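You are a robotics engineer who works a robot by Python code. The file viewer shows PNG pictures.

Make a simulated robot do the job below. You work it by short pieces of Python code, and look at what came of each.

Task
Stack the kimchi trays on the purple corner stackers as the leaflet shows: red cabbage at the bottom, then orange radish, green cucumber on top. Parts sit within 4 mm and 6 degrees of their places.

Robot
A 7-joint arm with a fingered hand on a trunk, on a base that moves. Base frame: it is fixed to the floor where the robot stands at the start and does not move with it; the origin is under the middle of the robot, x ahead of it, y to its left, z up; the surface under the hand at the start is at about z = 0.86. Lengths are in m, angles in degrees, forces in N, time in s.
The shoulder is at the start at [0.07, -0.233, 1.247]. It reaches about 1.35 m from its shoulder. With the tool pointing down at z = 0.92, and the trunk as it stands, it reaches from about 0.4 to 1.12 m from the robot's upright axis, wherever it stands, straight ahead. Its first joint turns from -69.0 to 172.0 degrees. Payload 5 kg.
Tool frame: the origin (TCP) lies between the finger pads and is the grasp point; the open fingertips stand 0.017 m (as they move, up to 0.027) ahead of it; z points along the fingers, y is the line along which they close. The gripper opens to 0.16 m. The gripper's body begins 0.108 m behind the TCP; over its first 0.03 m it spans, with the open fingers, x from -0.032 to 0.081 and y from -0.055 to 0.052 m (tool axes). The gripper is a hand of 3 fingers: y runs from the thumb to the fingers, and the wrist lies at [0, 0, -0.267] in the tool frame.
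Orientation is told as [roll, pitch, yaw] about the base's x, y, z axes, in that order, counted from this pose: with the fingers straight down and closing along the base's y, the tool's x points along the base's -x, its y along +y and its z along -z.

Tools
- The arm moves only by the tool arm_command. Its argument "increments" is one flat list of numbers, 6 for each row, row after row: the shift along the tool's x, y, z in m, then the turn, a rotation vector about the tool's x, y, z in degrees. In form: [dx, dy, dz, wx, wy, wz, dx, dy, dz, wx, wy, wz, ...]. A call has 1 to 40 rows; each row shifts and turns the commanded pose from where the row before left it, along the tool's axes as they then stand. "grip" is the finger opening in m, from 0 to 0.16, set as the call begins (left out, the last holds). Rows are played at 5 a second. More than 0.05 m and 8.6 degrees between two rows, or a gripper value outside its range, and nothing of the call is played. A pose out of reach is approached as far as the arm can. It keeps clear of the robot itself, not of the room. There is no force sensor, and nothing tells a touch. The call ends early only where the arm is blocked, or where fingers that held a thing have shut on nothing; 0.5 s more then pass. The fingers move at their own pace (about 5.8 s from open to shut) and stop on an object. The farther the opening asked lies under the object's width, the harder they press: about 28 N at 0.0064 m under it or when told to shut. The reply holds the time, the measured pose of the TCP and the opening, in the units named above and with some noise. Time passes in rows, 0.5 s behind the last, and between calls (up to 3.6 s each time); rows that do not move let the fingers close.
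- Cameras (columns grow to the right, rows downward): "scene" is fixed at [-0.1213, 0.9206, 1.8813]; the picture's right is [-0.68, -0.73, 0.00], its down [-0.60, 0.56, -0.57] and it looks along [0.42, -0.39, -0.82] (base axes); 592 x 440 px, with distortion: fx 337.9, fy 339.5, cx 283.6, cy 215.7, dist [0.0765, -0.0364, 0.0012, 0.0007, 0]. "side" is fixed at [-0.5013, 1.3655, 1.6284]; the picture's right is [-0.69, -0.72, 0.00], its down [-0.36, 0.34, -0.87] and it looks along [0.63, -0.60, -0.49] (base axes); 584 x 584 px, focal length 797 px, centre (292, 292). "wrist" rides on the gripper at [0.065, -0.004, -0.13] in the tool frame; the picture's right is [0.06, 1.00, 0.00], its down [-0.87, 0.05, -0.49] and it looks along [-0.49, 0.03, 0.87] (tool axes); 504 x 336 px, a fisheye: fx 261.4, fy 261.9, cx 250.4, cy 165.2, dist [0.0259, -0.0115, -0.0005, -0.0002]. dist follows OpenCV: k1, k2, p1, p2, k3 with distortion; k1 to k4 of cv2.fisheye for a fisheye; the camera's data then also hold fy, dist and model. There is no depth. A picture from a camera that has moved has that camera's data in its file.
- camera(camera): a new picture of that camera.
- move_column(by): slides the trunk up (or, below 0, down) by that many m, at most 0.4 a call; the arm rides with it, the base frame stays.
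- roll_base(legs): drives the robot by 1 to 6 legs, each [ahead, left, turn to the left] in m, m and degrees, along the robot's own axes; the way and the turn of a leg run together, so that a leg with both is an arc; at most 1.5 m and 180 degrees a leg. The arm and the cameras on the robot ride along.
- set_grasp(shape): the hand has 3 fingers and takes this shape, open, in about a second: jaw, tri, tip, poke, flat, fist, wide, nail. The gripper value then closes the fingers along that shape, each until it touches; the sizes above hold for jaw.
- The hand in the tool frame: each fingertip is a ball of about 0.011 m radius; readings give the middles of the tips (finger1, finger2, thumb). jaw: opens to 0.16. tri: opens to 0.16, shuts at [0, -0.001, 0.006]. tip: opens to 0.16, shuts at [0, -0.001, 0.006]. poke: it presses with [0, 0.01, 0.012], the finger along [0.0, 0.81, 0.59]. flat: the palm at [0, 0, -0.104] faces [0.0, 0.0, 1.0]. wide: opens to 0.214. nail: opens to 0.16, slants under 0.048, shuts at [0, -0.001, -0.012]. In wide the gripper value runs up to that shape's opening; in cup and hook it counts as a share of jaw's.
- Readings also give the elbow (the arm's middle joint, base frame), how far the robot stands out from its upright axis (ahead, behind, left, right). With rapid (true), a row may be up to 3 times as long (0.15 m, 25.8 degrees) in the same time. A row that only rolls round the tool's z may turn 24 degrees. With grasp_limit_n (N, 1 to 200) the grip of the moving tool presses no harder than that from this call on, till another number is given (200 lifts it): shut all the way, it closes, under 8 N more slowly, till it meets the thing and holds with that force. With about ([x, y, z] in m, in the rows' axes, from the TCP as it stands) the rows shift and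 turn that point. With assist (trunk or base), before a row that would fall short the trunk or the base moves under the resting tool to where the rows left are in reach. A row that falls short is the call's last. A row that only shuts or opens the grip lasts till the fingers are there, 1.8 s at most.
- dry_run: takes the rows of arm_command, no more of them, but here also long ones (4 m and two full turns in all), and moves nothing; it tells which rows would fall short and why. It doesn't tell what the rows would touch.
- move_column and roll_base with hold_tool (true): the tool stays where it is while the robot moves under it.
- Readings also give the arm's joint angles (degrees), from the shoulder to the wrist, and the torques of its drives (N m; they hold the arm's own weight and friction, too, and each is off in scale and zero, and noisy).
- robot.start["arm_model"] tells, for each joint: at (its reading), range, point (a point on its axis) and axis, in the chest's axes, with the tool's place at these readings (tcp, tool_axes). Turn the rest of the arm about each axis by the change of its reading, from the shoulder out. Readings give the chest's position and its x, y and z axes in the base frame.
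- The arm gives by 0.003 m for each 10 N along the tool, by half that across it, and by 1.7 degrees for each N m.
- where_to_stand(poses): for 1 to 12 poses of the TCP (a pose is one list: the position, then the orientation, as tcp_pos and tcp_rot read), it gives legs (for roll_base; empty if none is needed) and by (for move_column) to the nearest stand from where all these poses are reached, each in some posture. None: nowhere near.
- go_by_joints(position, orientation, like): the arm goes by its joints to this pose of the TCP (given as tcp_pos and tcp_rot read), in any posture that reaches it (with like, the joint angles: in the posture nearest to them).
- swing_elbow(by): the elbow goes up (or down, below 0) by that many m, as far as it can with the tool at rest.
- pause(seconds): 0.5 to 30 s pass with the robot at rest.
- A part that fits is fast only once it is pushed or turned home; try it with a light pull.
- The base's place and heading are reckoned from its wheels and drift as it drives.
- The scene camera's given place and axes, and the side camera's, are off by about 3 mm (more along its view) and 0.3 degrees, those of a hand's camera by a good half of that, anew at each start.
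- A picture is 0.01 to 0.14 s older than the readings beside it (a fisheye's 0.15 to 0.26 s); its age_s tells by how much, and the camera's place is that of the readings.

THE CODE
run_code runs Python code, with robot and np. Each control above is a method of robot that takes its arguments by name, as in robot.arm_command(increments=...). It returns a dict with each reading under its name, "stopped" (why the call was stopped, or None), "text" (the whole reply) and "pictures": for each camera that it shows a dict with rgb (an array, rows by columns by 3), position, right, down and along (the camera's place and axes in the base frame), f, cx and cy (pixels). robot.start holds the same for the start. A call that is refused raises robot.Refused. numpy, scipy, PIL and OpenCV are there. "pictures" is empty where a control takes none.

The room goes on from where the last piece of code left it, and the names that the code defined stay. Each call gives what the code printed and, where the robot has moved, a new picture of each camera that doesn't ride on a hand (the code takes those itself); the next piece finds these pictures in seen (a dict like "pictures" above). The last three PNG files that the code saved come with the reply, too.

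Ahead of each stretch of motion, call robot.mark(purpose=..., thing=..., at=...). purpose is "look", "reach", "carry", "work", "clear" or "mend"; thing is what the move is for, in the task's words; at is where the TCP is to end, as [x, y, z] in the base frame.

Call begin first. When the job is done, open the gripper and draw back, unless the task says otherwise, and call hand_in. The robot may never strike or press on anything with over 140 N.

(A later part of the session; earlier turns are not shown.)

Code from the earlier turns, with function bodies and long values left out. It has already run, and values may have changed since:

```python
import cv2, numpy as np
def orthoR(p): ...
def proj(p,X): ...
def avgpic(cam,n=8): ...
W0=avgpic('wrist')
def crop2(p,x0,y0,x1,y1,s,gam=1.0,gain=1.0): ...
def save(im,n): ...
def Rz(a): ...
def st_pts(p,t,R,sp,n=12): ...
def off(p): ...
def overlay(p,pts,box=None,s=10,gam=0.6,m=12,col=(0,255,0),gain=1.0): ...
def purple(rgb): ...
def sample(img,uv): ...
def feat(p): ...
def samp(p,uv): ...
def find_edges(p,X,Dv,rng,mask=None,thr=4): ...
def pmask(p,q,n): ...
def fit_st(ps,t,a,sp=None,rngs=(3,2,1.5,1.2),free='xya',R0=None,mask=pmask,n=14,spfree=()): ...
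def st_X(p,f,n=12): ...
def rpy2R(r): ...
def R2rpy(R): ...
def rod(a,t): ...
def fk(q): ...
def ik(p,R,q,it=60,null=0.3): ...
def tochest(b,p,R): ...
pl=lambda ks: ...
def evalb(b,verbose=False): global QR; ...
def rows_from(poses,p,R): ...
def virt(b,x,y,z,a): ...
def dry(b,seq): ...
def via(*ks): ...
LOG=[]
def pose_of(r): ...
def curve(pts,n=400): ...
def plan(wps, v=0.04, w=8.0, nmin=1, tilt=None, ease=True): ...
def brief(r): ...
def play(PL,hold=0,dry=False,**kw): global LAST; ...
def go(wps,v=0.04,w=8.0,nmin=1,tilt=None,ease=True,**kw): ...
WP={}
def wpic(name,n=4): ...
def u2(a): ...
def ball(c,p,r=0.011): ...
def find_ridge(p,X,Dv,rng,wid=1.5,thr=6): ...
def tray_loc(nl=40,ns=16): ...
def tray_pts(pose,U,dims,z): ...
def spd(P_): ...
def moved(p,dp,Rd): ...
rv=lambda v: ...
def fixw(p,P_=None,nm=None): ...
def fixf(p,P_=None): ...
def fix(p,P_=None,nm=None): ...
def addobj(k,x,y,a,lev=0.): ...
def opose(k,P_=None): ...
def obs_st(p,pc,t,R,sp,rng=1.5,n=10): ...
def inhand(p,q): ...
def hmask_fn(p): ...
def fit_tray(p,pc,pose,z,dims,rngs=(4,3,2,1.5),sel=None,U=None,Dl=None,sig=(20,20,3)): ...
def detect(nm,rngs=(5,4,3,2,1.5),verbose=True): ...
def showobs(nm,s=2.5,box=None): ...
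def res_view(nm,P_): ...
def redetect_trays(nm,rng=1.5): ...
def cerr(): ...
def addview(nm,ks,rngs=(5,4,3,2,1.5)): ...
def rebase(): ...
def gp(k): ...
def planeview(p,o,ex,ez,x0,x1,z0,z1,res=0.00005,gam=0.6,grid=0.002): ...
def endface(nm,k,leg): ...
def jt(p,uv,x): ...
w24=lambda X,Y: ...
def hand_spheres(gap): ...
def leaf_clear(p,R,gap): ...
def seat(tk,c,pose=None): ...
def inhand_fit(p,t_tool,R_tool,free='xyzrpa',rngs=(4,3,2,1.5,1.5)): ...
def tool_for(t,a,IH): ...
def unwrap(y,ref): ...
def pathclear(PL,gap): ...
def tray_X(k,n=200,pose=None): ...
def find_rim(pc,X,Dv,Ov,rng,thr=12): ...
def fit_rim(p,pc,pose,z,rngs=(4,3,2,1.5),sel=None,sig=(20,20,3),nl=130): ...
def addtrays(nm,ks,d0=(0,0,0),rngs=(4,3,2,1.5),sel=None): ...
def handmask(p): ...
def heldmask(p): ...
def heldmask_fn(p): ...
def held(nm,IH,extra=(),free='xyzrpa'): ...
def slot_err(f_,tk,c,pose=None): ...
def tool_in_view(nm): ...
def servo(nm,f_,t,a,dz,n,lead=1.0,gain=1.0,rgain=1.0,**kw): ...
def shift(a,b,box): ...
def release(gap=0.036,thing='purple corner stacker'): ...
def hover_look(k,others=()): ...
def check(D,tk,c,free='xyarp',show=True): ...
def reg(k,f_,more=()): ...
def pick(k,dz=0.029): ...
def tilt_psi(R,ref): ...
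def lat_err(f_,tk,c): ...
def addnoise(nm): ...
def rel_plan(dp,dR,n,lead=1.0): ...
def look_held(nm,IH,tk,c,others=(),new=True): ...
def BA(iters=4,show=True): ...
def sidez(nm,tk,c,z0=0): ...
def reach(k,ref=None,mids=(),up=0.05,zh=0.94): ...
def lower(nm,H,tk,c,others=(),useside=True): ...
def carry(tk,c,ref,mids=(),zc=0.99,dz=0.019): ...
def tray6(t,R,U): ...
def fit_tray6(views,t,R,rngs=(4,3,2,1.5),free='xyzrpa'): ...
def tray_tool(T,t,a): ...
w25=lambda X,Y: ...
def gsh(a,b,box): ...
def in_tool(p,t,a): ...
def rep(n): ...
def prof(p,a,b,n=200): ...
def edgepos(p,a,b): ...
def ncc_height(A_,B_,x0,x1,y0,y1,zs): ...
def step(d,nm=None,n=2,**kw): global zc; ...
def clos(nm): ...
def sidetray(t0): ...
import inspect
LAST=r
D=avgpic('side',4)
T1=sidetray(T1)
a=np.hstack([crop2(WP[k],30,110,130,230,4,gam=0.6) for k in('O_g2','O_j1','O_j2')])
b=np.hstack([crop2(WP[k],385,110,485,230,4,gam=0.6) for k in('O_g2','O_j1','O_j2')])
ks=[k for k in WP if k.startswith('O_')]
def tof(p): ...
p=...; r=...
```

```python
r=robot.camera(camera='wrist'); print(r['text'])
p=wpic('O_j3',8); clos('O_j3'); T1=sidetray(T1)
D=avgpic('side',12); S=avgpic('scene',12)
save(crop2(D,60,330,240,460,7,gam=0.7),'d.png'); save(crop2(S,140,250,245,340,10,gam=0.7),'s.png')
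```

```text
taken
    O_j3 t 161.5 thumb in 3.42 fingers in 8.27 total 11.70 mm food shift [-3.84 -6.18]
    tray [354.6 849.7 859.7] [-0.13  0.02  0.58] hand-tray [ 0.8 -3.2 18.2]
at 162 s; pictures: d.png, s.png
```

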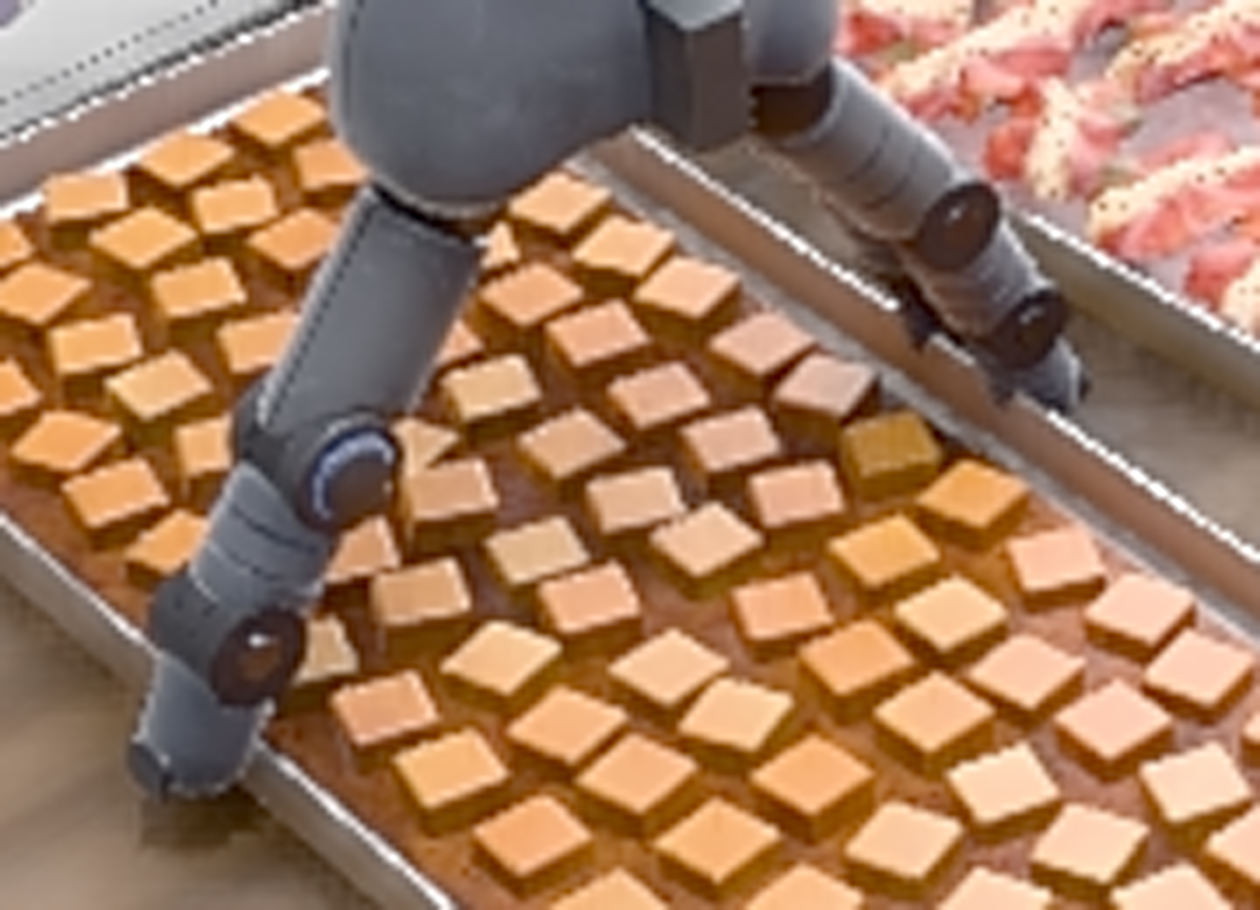

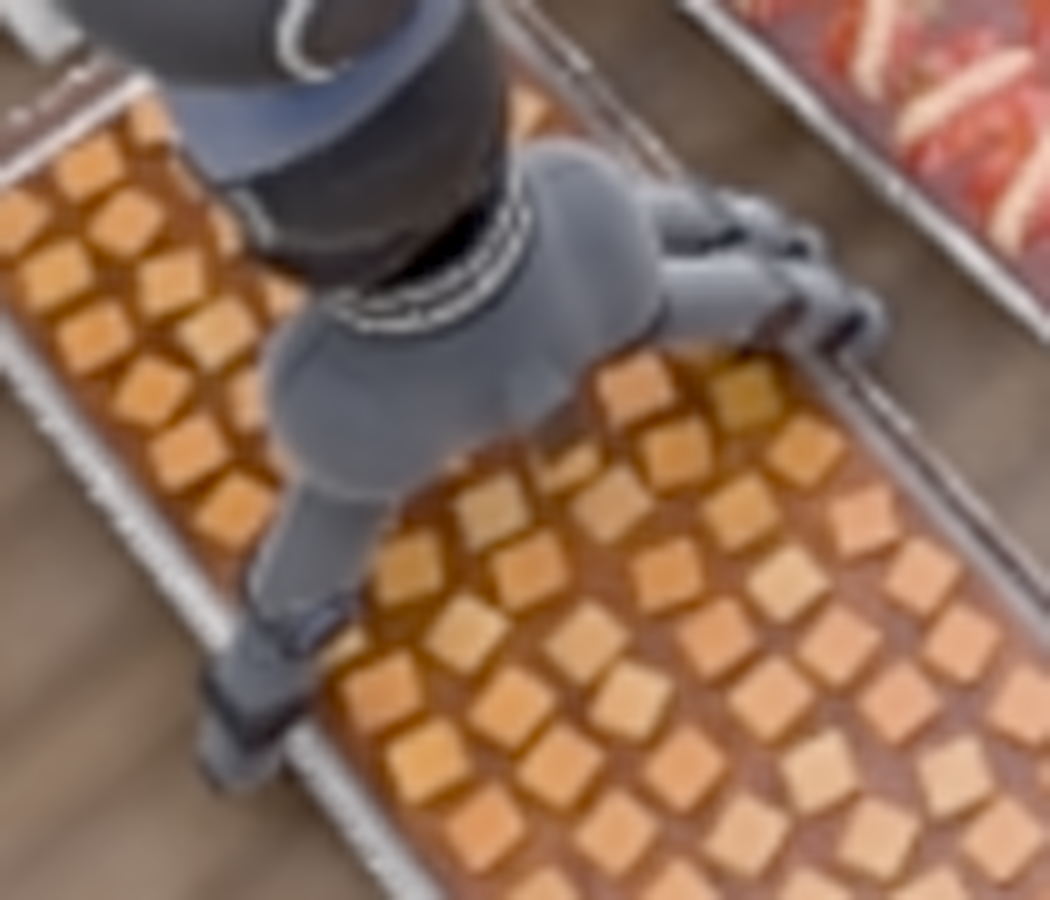

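```python
ks=[k for k in WP if 'side' in WP[k]]
for k in ks: print(k,np.round(WP[k]['tp'],3),np.round(R2rpy(WP[k]['tR']),1),np.round(WP[k]['tips'][:,1:].ravel()*1e3,1))
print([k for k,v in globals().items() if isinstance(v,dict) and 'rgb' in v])
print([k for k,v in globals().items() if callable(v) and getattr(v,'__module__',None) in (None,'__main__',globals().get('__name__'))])
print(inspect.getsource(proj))
```

```text
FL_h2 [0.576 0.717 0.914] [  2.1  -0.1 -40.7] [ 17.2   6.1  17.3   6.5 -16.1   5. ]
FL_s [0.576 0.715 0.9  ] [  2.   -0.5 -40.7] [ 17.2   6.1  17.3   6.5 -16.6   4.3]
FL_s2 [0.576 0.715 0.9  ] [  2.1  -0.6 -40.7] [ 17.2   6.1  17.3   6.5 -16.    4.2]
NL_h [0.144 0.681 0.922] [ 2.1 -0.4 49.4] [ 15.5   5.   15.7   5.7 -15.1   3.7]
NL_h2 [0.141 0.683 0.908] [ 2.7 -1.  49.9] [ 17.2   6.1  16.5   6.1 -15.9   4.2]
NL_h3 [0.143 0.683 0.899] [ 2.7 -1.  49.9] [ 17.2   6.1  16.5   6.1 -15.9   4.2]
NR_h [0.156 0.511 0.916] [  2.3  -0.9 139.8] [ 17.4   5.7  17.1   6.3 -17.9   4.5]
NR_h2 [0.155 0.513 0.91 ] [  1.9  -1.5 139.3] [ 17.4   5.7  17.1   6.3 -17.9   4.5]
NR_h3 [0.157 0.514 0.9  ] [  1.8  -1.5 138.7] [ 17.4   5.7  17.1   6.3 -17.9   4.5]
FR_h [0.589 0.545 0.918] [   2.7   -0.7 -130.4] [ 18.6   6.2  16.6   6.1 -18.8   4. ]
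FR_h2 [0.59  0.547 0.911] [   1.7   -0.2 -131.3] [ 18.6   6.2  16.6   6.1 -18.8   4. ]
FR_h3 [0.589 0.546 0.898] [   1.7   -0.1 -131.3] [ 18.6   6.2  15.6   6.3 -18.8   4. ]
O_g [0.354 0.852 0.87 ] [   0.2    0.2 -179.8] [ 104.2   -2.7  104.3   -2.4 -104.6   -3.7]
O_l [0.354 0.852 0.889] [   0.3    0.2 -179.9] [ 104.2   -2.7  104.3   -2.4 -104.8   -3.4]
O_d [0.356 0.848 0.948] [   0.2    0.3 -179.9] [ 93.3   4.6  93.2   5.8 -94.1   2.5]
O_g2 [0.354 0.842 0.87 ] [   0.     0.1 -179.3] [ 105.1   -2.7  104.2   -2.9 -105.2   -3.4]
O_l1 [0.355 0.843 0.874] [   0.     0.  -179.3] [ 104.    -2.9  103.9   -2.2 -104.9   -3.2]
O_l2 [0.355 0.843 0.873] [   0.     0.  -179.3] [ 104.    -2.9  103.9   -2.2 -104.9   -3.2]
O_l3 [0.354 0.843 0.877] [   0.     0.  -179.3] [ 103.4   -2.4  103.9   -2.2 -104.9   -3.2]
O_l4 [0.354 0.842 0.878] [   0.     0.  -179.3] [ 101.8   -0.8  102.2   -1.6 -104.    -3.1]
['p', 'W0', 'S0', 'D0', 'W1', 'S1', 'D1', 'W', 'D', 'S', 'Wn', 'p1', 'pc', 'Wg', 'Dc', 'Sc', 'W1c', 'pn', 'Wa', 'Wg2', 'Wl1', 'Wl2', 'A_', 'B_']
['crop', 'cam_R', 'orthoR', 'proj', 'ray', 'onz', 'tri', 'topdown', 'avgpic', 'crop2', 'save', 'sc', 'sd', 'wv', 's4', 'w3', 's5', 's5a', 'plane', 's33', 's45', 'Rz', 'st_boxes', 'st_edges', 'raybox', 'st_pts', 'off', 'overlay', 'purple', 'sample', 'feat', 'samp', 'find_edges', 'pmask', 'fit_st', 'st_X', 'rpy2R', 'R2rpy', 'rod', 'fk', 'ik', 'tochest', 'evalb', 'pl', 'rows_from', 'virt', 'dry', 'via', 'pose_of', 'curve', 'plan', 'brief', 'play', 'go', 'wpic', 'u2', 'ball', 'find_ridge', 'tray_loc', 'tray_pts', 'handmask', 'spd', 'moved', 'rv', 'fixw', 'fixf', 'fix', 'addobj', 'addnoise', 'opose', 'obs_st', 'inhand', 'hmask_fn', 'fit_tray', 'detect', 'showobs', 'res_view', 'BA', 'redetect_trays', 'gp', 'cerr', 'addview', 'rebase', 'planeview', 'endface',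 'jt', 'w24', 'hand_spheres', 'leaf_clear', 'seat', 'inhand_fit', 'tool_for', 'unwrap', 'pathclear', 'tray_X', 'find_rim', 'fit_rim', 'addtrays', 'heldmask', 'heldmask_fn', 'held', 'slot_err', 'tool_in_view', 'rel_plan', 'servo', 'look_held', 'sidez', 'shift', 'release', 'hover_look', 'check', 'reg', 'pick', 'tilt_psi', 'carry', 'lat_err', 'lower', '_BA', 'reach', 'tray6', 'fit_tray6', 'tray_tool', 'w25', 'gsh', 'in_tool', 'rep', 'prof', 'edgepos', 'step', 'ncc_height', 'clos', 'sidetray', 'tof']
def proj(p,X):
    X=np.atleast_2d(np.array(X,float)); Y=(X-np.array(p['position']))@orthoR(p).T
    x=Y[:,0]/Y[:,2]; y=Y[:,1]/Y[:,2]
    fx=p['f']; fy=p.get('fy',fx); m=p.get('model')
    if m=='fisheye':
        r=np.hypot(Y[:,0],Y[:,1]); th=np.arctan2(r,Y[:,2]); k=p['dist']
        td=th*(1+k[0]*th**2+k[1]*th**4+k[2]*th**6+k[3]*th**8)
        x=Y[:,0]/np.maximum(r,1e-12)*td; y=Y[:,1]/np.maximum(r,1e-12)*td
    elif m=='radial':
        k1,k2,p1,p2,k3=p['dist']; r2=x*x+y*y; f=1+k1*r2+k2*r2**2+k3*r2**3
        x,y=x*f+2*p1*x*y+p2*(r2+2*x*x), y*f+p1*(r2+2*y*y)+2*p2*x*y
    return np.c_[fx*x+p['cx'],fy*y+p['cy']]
at 162 s; pictures: none, as the robot has not moved
```

```python
def toolplane(pic,tp,tR,x,yr,zr,res=0.00015,gam=0.6):
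    ys=np.arange(*yr,res); zs=np.arange(*zr,res); Y,Z=np.meshgrid(ys,zs); X=np.c_[0*Y.ravel()+x,Y.ravel(),Z.ravel()]@tR.T+tp
    q=proj(pic,X).astype(np.float32); im=cv2.remap(np.asarray(pic['rgb'],np.float32),q[:,0].reshape(Y.shape),q[:,1].reshape(Y.shape),cv2.INTER_CUBIC)
    im=np.clip(255*np.clip(im/255,0,1)**gam,0,255).astype(np.uint8)
    for y in np.arange(np.ceil(yr[0]*100),yr[1]*100):
        for z in np.arange(np.ceil(zr[0]*100),zr[1]*100):
            cv2.circle(im,(int((y/100-yr[0])/res),int((z/100-zr[0])/res)),2,(0,255,0) if z else (255,0,0),-1)
    return im
ims=[]
for k in('NR_h','FL_h2'):
    p=WP[k]; ims.append(toolplane(fixf(p['side']),p['tp'],p['tR'],0,(-0.06,0.06),(-0.12,0.03),0.0002))
save(np.hstack(ims),'a.png')
ims=[]
for k in('O_g2','O_d'):
    p=WP[k]; ims.append(toolplane(fixf(p['side']),p['tp'],p['tR'],-0.015,(0.03,0.13),(-0.10,0.03),0.00022))
p=WP['O_j3']; ims.append(toolplane(fixf(D),p['tp'],p['tR'],-0.015,(0.03,0.13),(-0.10,0.03),0.00022))
save(np.hstack(ims),'b.png')
a=np.hstack([crop2(WP['O_h'],10,100,130,220,5,gam=0.55),crop2(WP['O_r1'],60,100,180,220,5,gam=0.55)])
b=np.hstack([crop2(WP['O_h'],384,100,504,220,5,gam=0.55),crop2(WP['O_r1'],340,100,460,220,5,gam=0.55)])
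save(np.vstack([a,b]),'c.png')
```

```text
at 162 s; pictures: a.png, b.png, c.png
```

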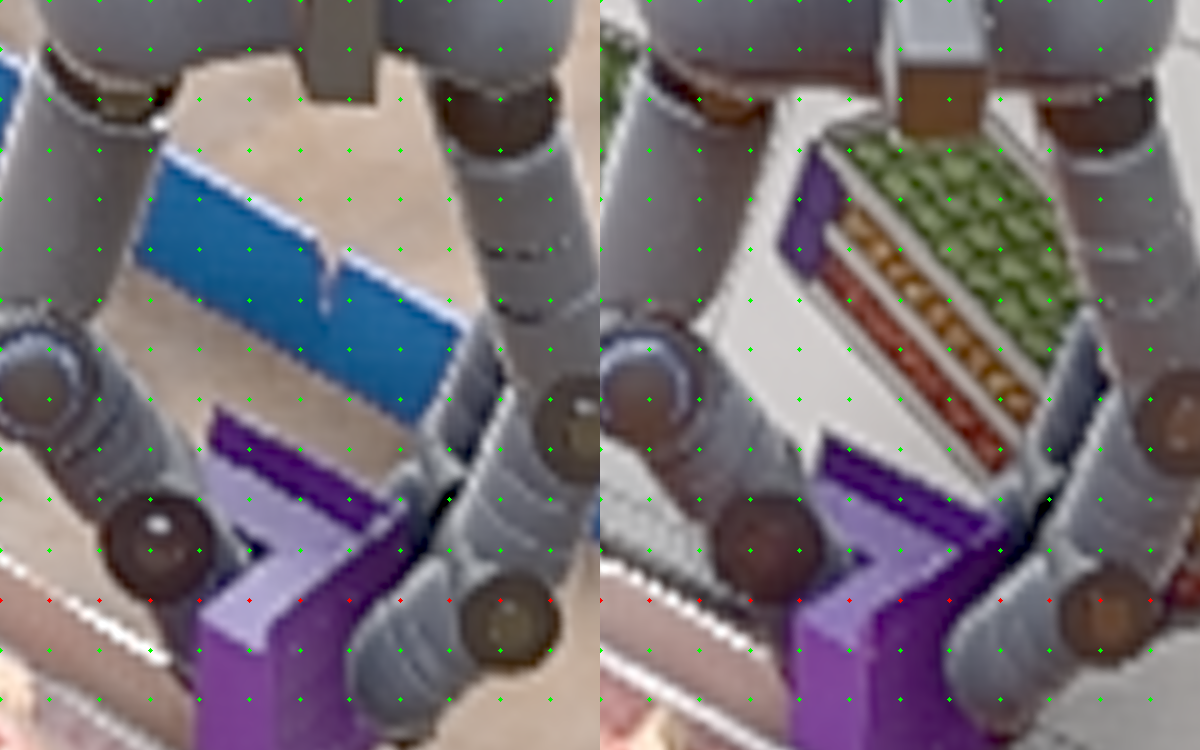

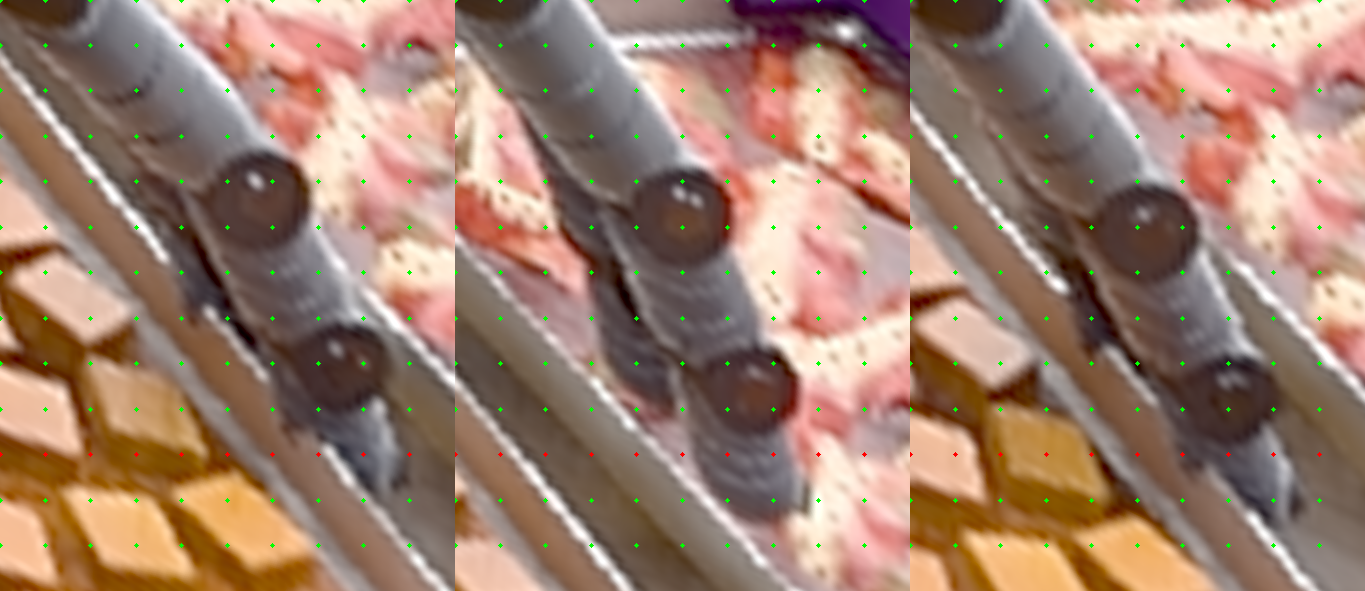

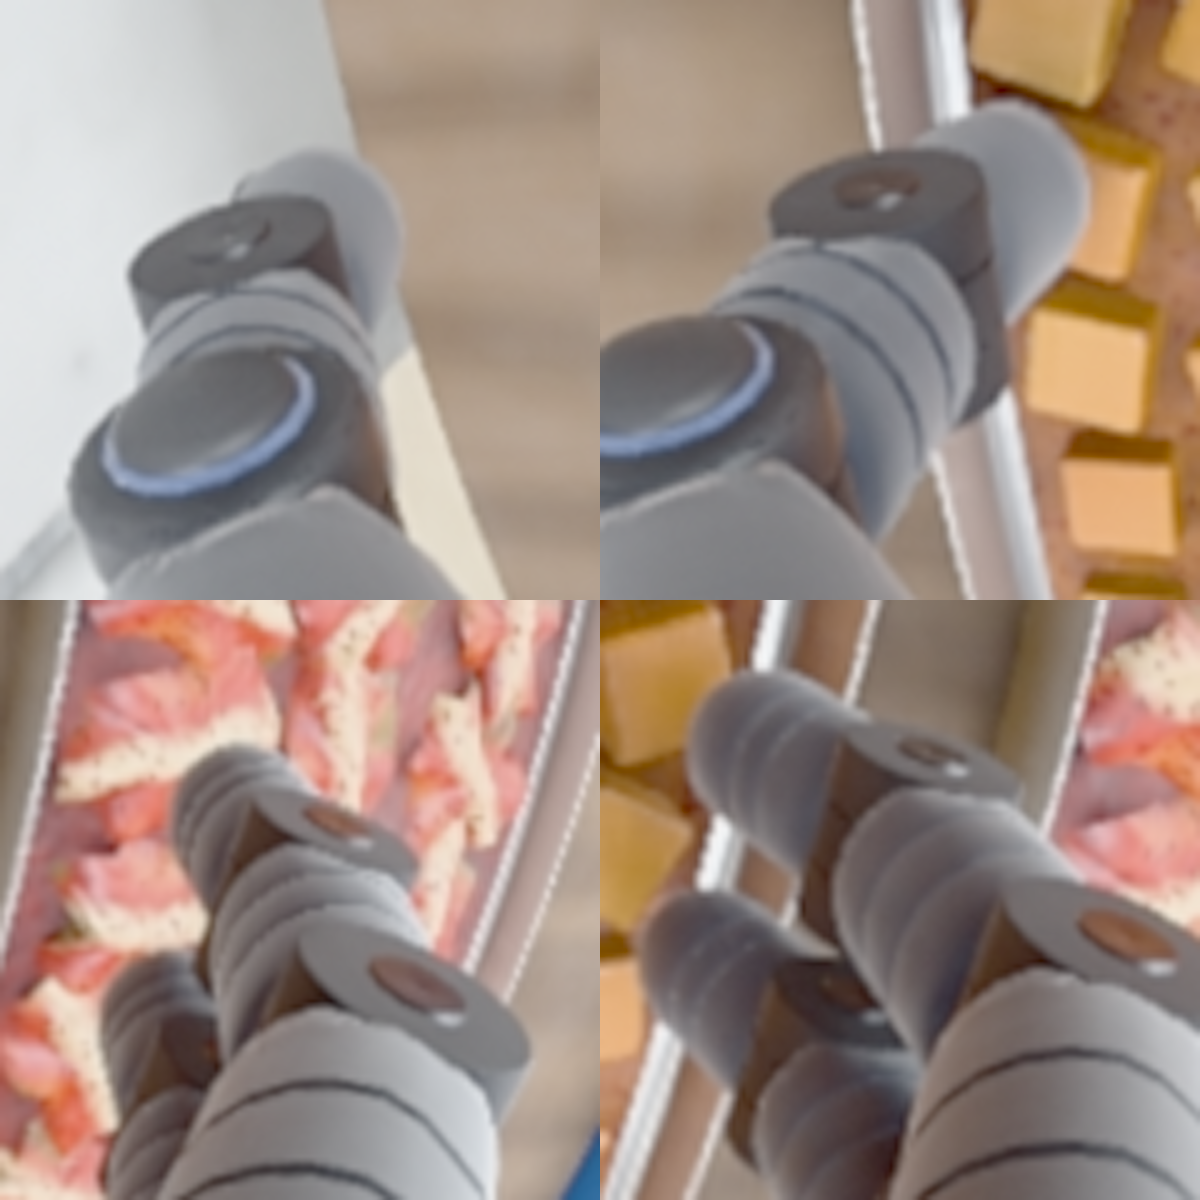

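```python
def grid(p,x0,y0,x1,y1,s,gam=0.55):
    im=crop2(p,x0,y0,x1,y1,s,gam=gam).copy()
    for x in range((x0//10+1)*10,x1,10):
        cv2.putText(im,str(x),(int((x-x0+.5)*s)-12,12),0,0.4,(0,255,0),1)
        for y in range((y0//10+1)*10,y1,10): cv2.circle(im,(int((x-x0+.5)*s),int((y-y0+.5)*s)),1,(0,255,0),-1)
    for y in range((y0//10+1)*10,y1,10): cv2.putText(im,str(y),(0,int((y-y0+.5)*s)+4),0,0.4,(0,255,0),1)
    return im
p=WP['O_l3']; sdp=fixf(p['side']); wp=fixw(p)
a=np.hstack([toolplane(wp,p['tp'],p['tR'],0.012,(-0.125,-0.055),(-0.09,0.015),0.0002),toolplane(sdp,p['tp'],p['tR'],-0.012,(-0.125,-0.055),(-0.09,0.015),0.0002),
 toolplane(wp,p['tp'],p['tR'],0.026,(0.055,0.125),(-0.09,0.015),0.0002),toolplane(sdp,p['tp'],p['tR'],-0.026,(0.055,0.125),(-0.09,0.015),0.0002)])
p=WP['O_j3']; sdp=fixf(D); wp=fixw(p)
b=np.hstack([toolplane(wp,p['tp'],p['tR'],0.012,(-0.125,-0.055),(-0.09,0.015),0.0002),toolplane(sdp,p['tp'],p['tR'],-0.012,(-0.125,-0.055),(-0.09,0.015),0.0002),
 toolplane(wp,p['tp'],p['tR'],0.026,(0.055,0.125),(-0.09,0.015),0.0002),toolplane(sdp,p['tp'],p['tR'],-0.026,(0.055,0.125),(-0.09,0.015),0.0002)])
save(np.vstack([a,b]),'a.png'); print(a.shape)
for k in ('O_g','O_l','O_g2','O_l1','O_l2','O_l3','O_l4'):
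    p=WP[k]; print(k,np.round(p['tp']*1e3,1),np.round(R2rpy(p['tR']),1),end=' '); fit_tray6([(p['side'],fixf(p['side']))],p['tp']-[0,0,0.011 if k!='O_l4' else 0.018],Rz(R2rpy(p['tR'])[2]+180))
```

```text
(525, 1400, 3)
O_g [354.5 851.6 869.7] [   0.2    0.2 -179.8] tray [354.4 852.1 859.6] [-0.12  0.    0.29] n [223] rms 0.08
O_l [354.2 852.1 888.7] [   0.3    0.2 -179.9] tray [354.7 851.7 877. ] [-0.27 -0.61  0.35] n [221] rms 0.1
O_g2 [353.6 842.2 870.1] [   0.     0.1 -179.3] tray [355.7 842.  859.8] [-0.1   0.01  0.65] n [223] rms 0.08
O_l1 [354.8 842.6 873.6] [   0.     0.  -179.3] tray [355.4 842.4 861.7] [-0.2   0.45  0.65] n [222] rms 0.08
O_l2 [354.9 842.7 873.4] [   0.     0.  -179.3] tray [355.9 842.6 860.8] [0.   0.25 0.67] n [224] rms 0.09
O_l3 [354.3 843.3 877.2] [   0.     0.  -179.3] tray [355.  842.8 864.7] [0.4  1.05 0.68] n [225] rms 0.15
O_l4 [353.8 842.3 878.4] [   0.     0.  -179.3] tray [355.4 842.9 859.8] [-0.12  0.03  0.62] n [227] rms 0.08
at 162 s; pictures: a.png
```

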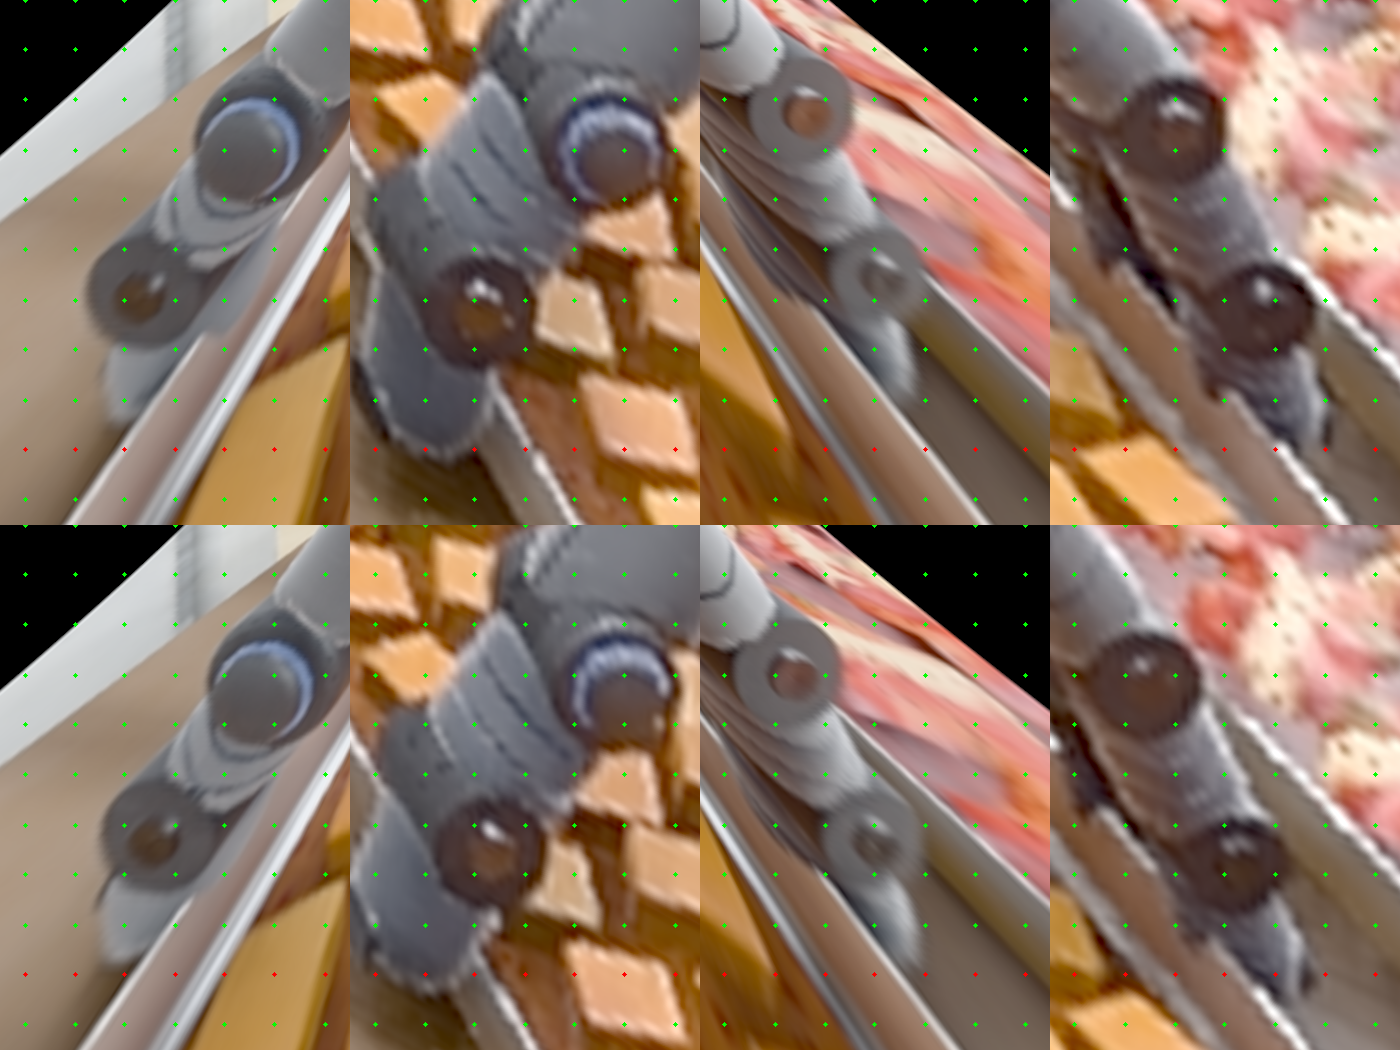

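```python
print(robot.start['fingertips'],robot.start['finger_gap'],robot.start['shape'])
print([(k,np.round(WP[k]['tips'][[0,2],1:].ravel()*1e3)) for k in WP if not k.startswith('O_') and WP[k]['tips'][0,1]>0.04])
tp0,tR0=pose_of(robot.start)
L=[(W0,tp0,tR0)]+[(WP[k],WP[k]['tp'],WP[k]['tR']) for k in('O_wp0','O_g2','O_x0','O_h','O_j1')]
a=np.hstack([toolplane(fixw(p) if 'tp' in p else p,tp,tR,0.011,(-0.125,-0.055),(-0.09,0.015),0.00027) for p,tp,tR in L])
b=np.hstack([toolplane(fixw(p) if 'tp' in p else p,tp,tR,0.0235,(0.055,0.125),(-0.09,0.015),0.00027) for p,tp,tR in L])
save(np.vstack([a,b]),'a.png')
a=np.hstack([crop2(WP[k],70,118,120,168,6,gam=0.6) for k in('O_t8','O_t14','O_g','O_l','O_g2')])
b=np.hstack([crop2(WP[k],70,118,120,168,6,gam=0.6) for k in('O_l3','O_tp1','O_u2','O_u4','O_v0')])
c=np.hstack([crop2(WP[k],70,118,120,168,6,gam=0.6) for k in('O_v6','O_w0','O_w1','O_j1','O_j2')])
save(np.vstack([a,b,c]),'b.png')
```

```text
[[0.0142, 0.09, 0.0064], [-0.0145, 0.0894, 0.0068], [-0.0006, -0.0915, 0.005]] 0.1597 jaw
[('w1', array([ 90.,   6., -92.,   5.])), ('w0', array([ 90.,   6., -92.,   5.]))]
at 162 s; pictures: a.png, b.png
```

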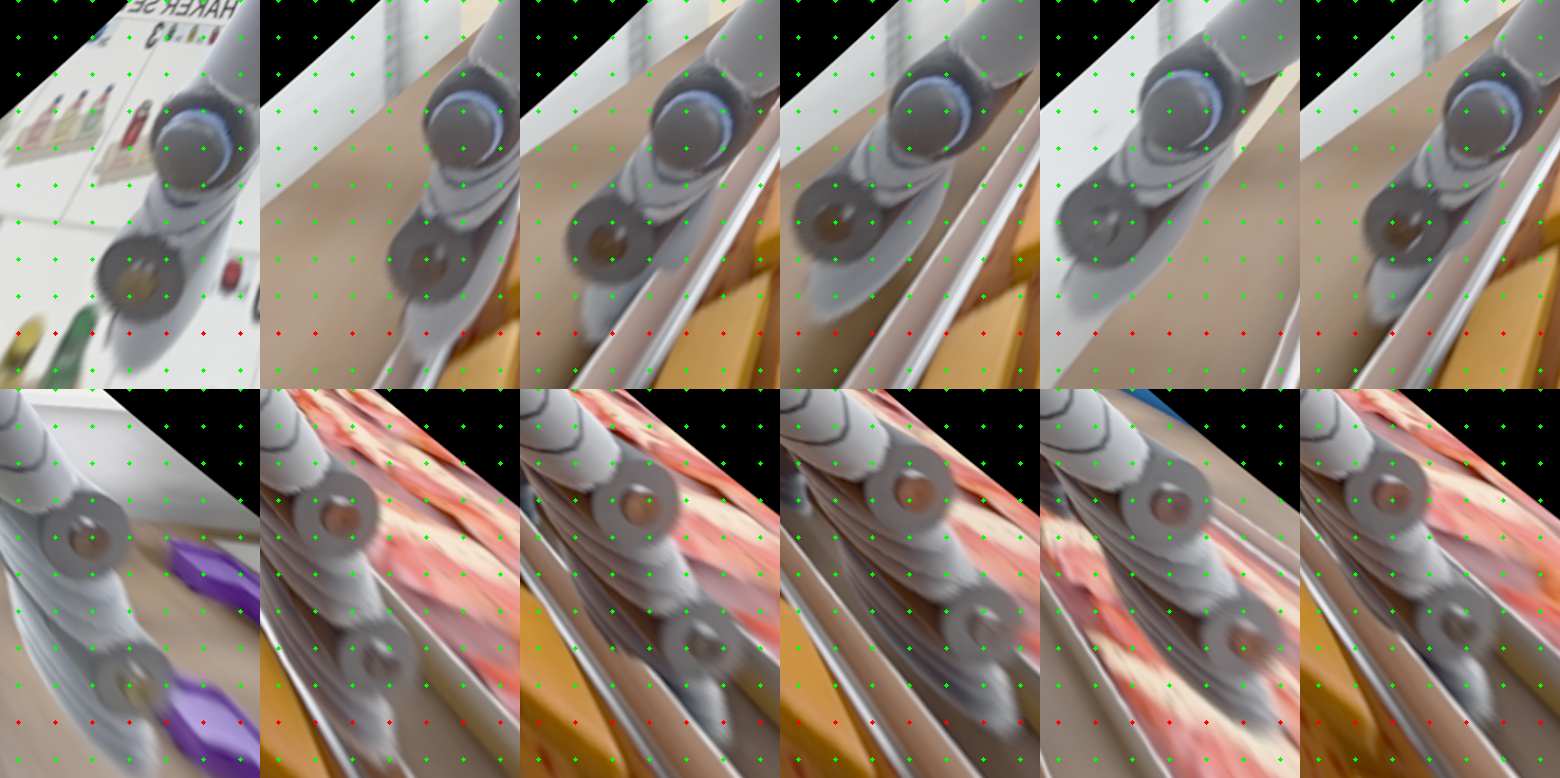

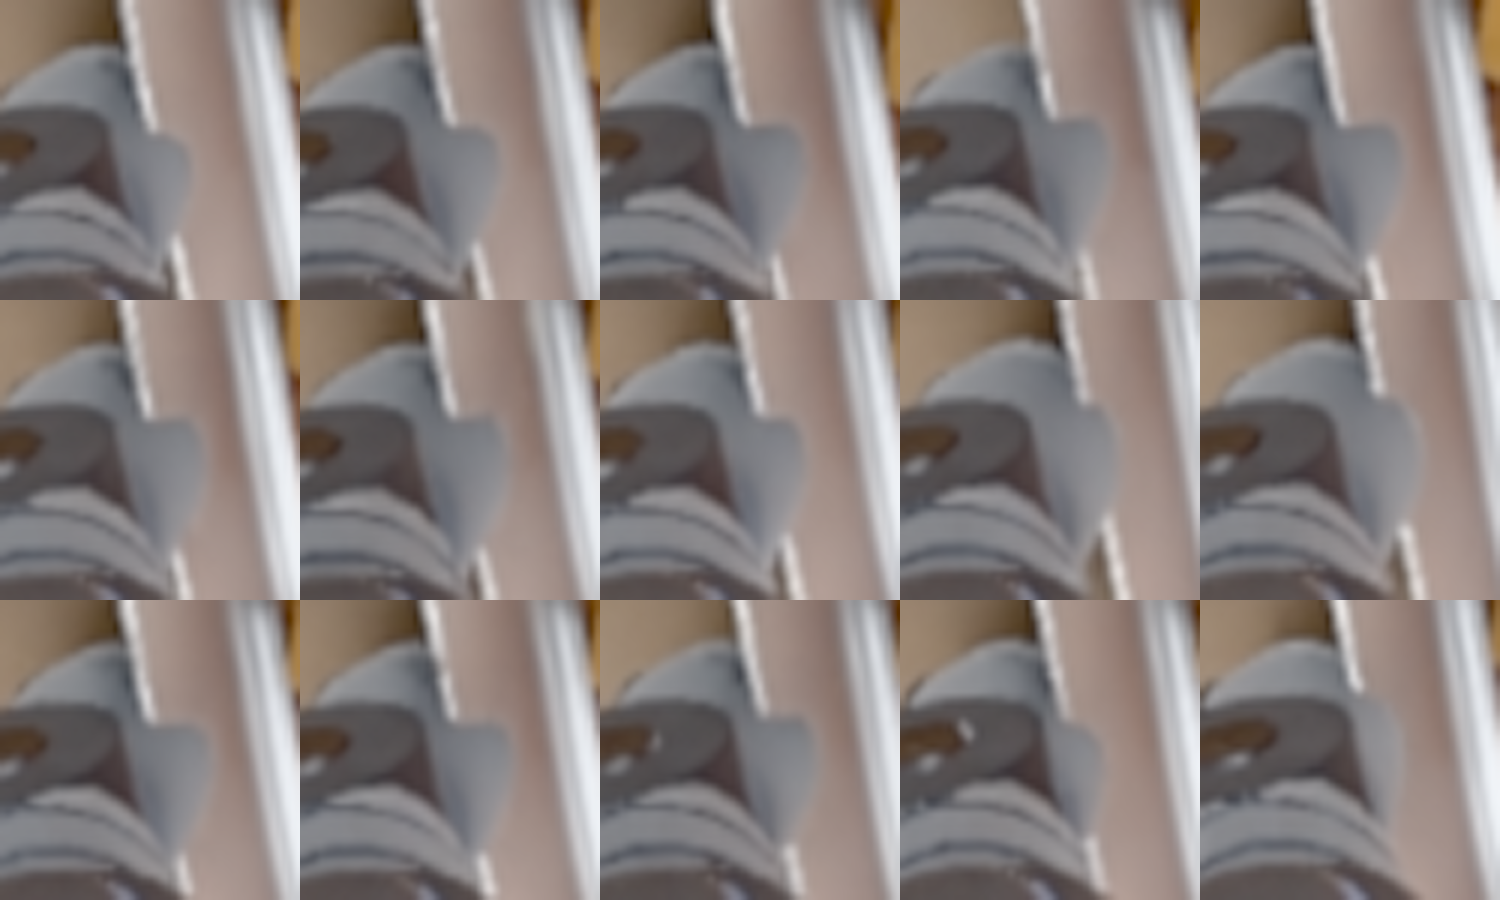

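```python
def toolcam(p):
    q=dict(WP['O_l3']); 
    Ps=[];Rs=[]
    for k in WP:
        w=WP[k]
        if 'tp' in w and k.startswith('O_'):
            c=fixw(w); Ps.append(w['tR'].T@(np.array(c['position'])-w['tp'])); Rs.append(orthoR(c)@w['tR'])
    P=np.median(Ps,0); R=np.median(Rs,0)
    q.update(rgb=p['rgb'],position=P,right=R[0],down=R[1],along=R[2]); return q
TC=toolcam(WP['O_l3']); print(TC['position'])
def tc(p): q=dict(TC); q['rgb']=p['rgb']; return q
L=['w1','O_wp0','O_d','O_g2','O_x0','O_j2']
for k in L: print(k,np.round(WP[k]['tips'][:,1:].ravel()*1e3,1))
a=np.hstack([toolplane(tc(WP[k]),np.zeros(3),np.eye(3),0.011,(-0.125,-0.055),(-0.09,0.025),0.00027) for k in L])
b=np.hstack([toolplane(tc(WP[k]),np.zeros(3),np.eye(3),0.0235,(0.055,0.125),(-0.09,0.025),0.00027) for k in L])
save(np.vstack([a,b]),'a.png')
a=np.hstack([crop2(WP[k],25,115,130,205,4.5,gam=0.6) for k in L[:3]]); b=np.hstack([crop2(WP[k],25,115,130,205,4.5,gam=0.6) for k in L[3:]])
save(np.vstack([a,b]),'b.png')
```

```text
[ 0.0643 -0.0069 -0.1329]
w1 [ 89.8   6.   89.9   5.3 -91.5   5. ]
O_wp0 [ 87.2   6.6  87.2   7.1 -84.1   7.8]
O_d [ 93.3   4.6  93.2   5.8 -94.1   2.5]
O_g2 [ 105.1   -2.7  104.2   -2.9 -105.2   -3.4]
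O_x0 [ 111.1   -8.1  110.9   -8.6 -112.5   -8.9]
O_j2 [ 101.5    1.5  101.4    1.5 -107.4   -2.7]
at 162 s; pictures: a.png, b.png
```

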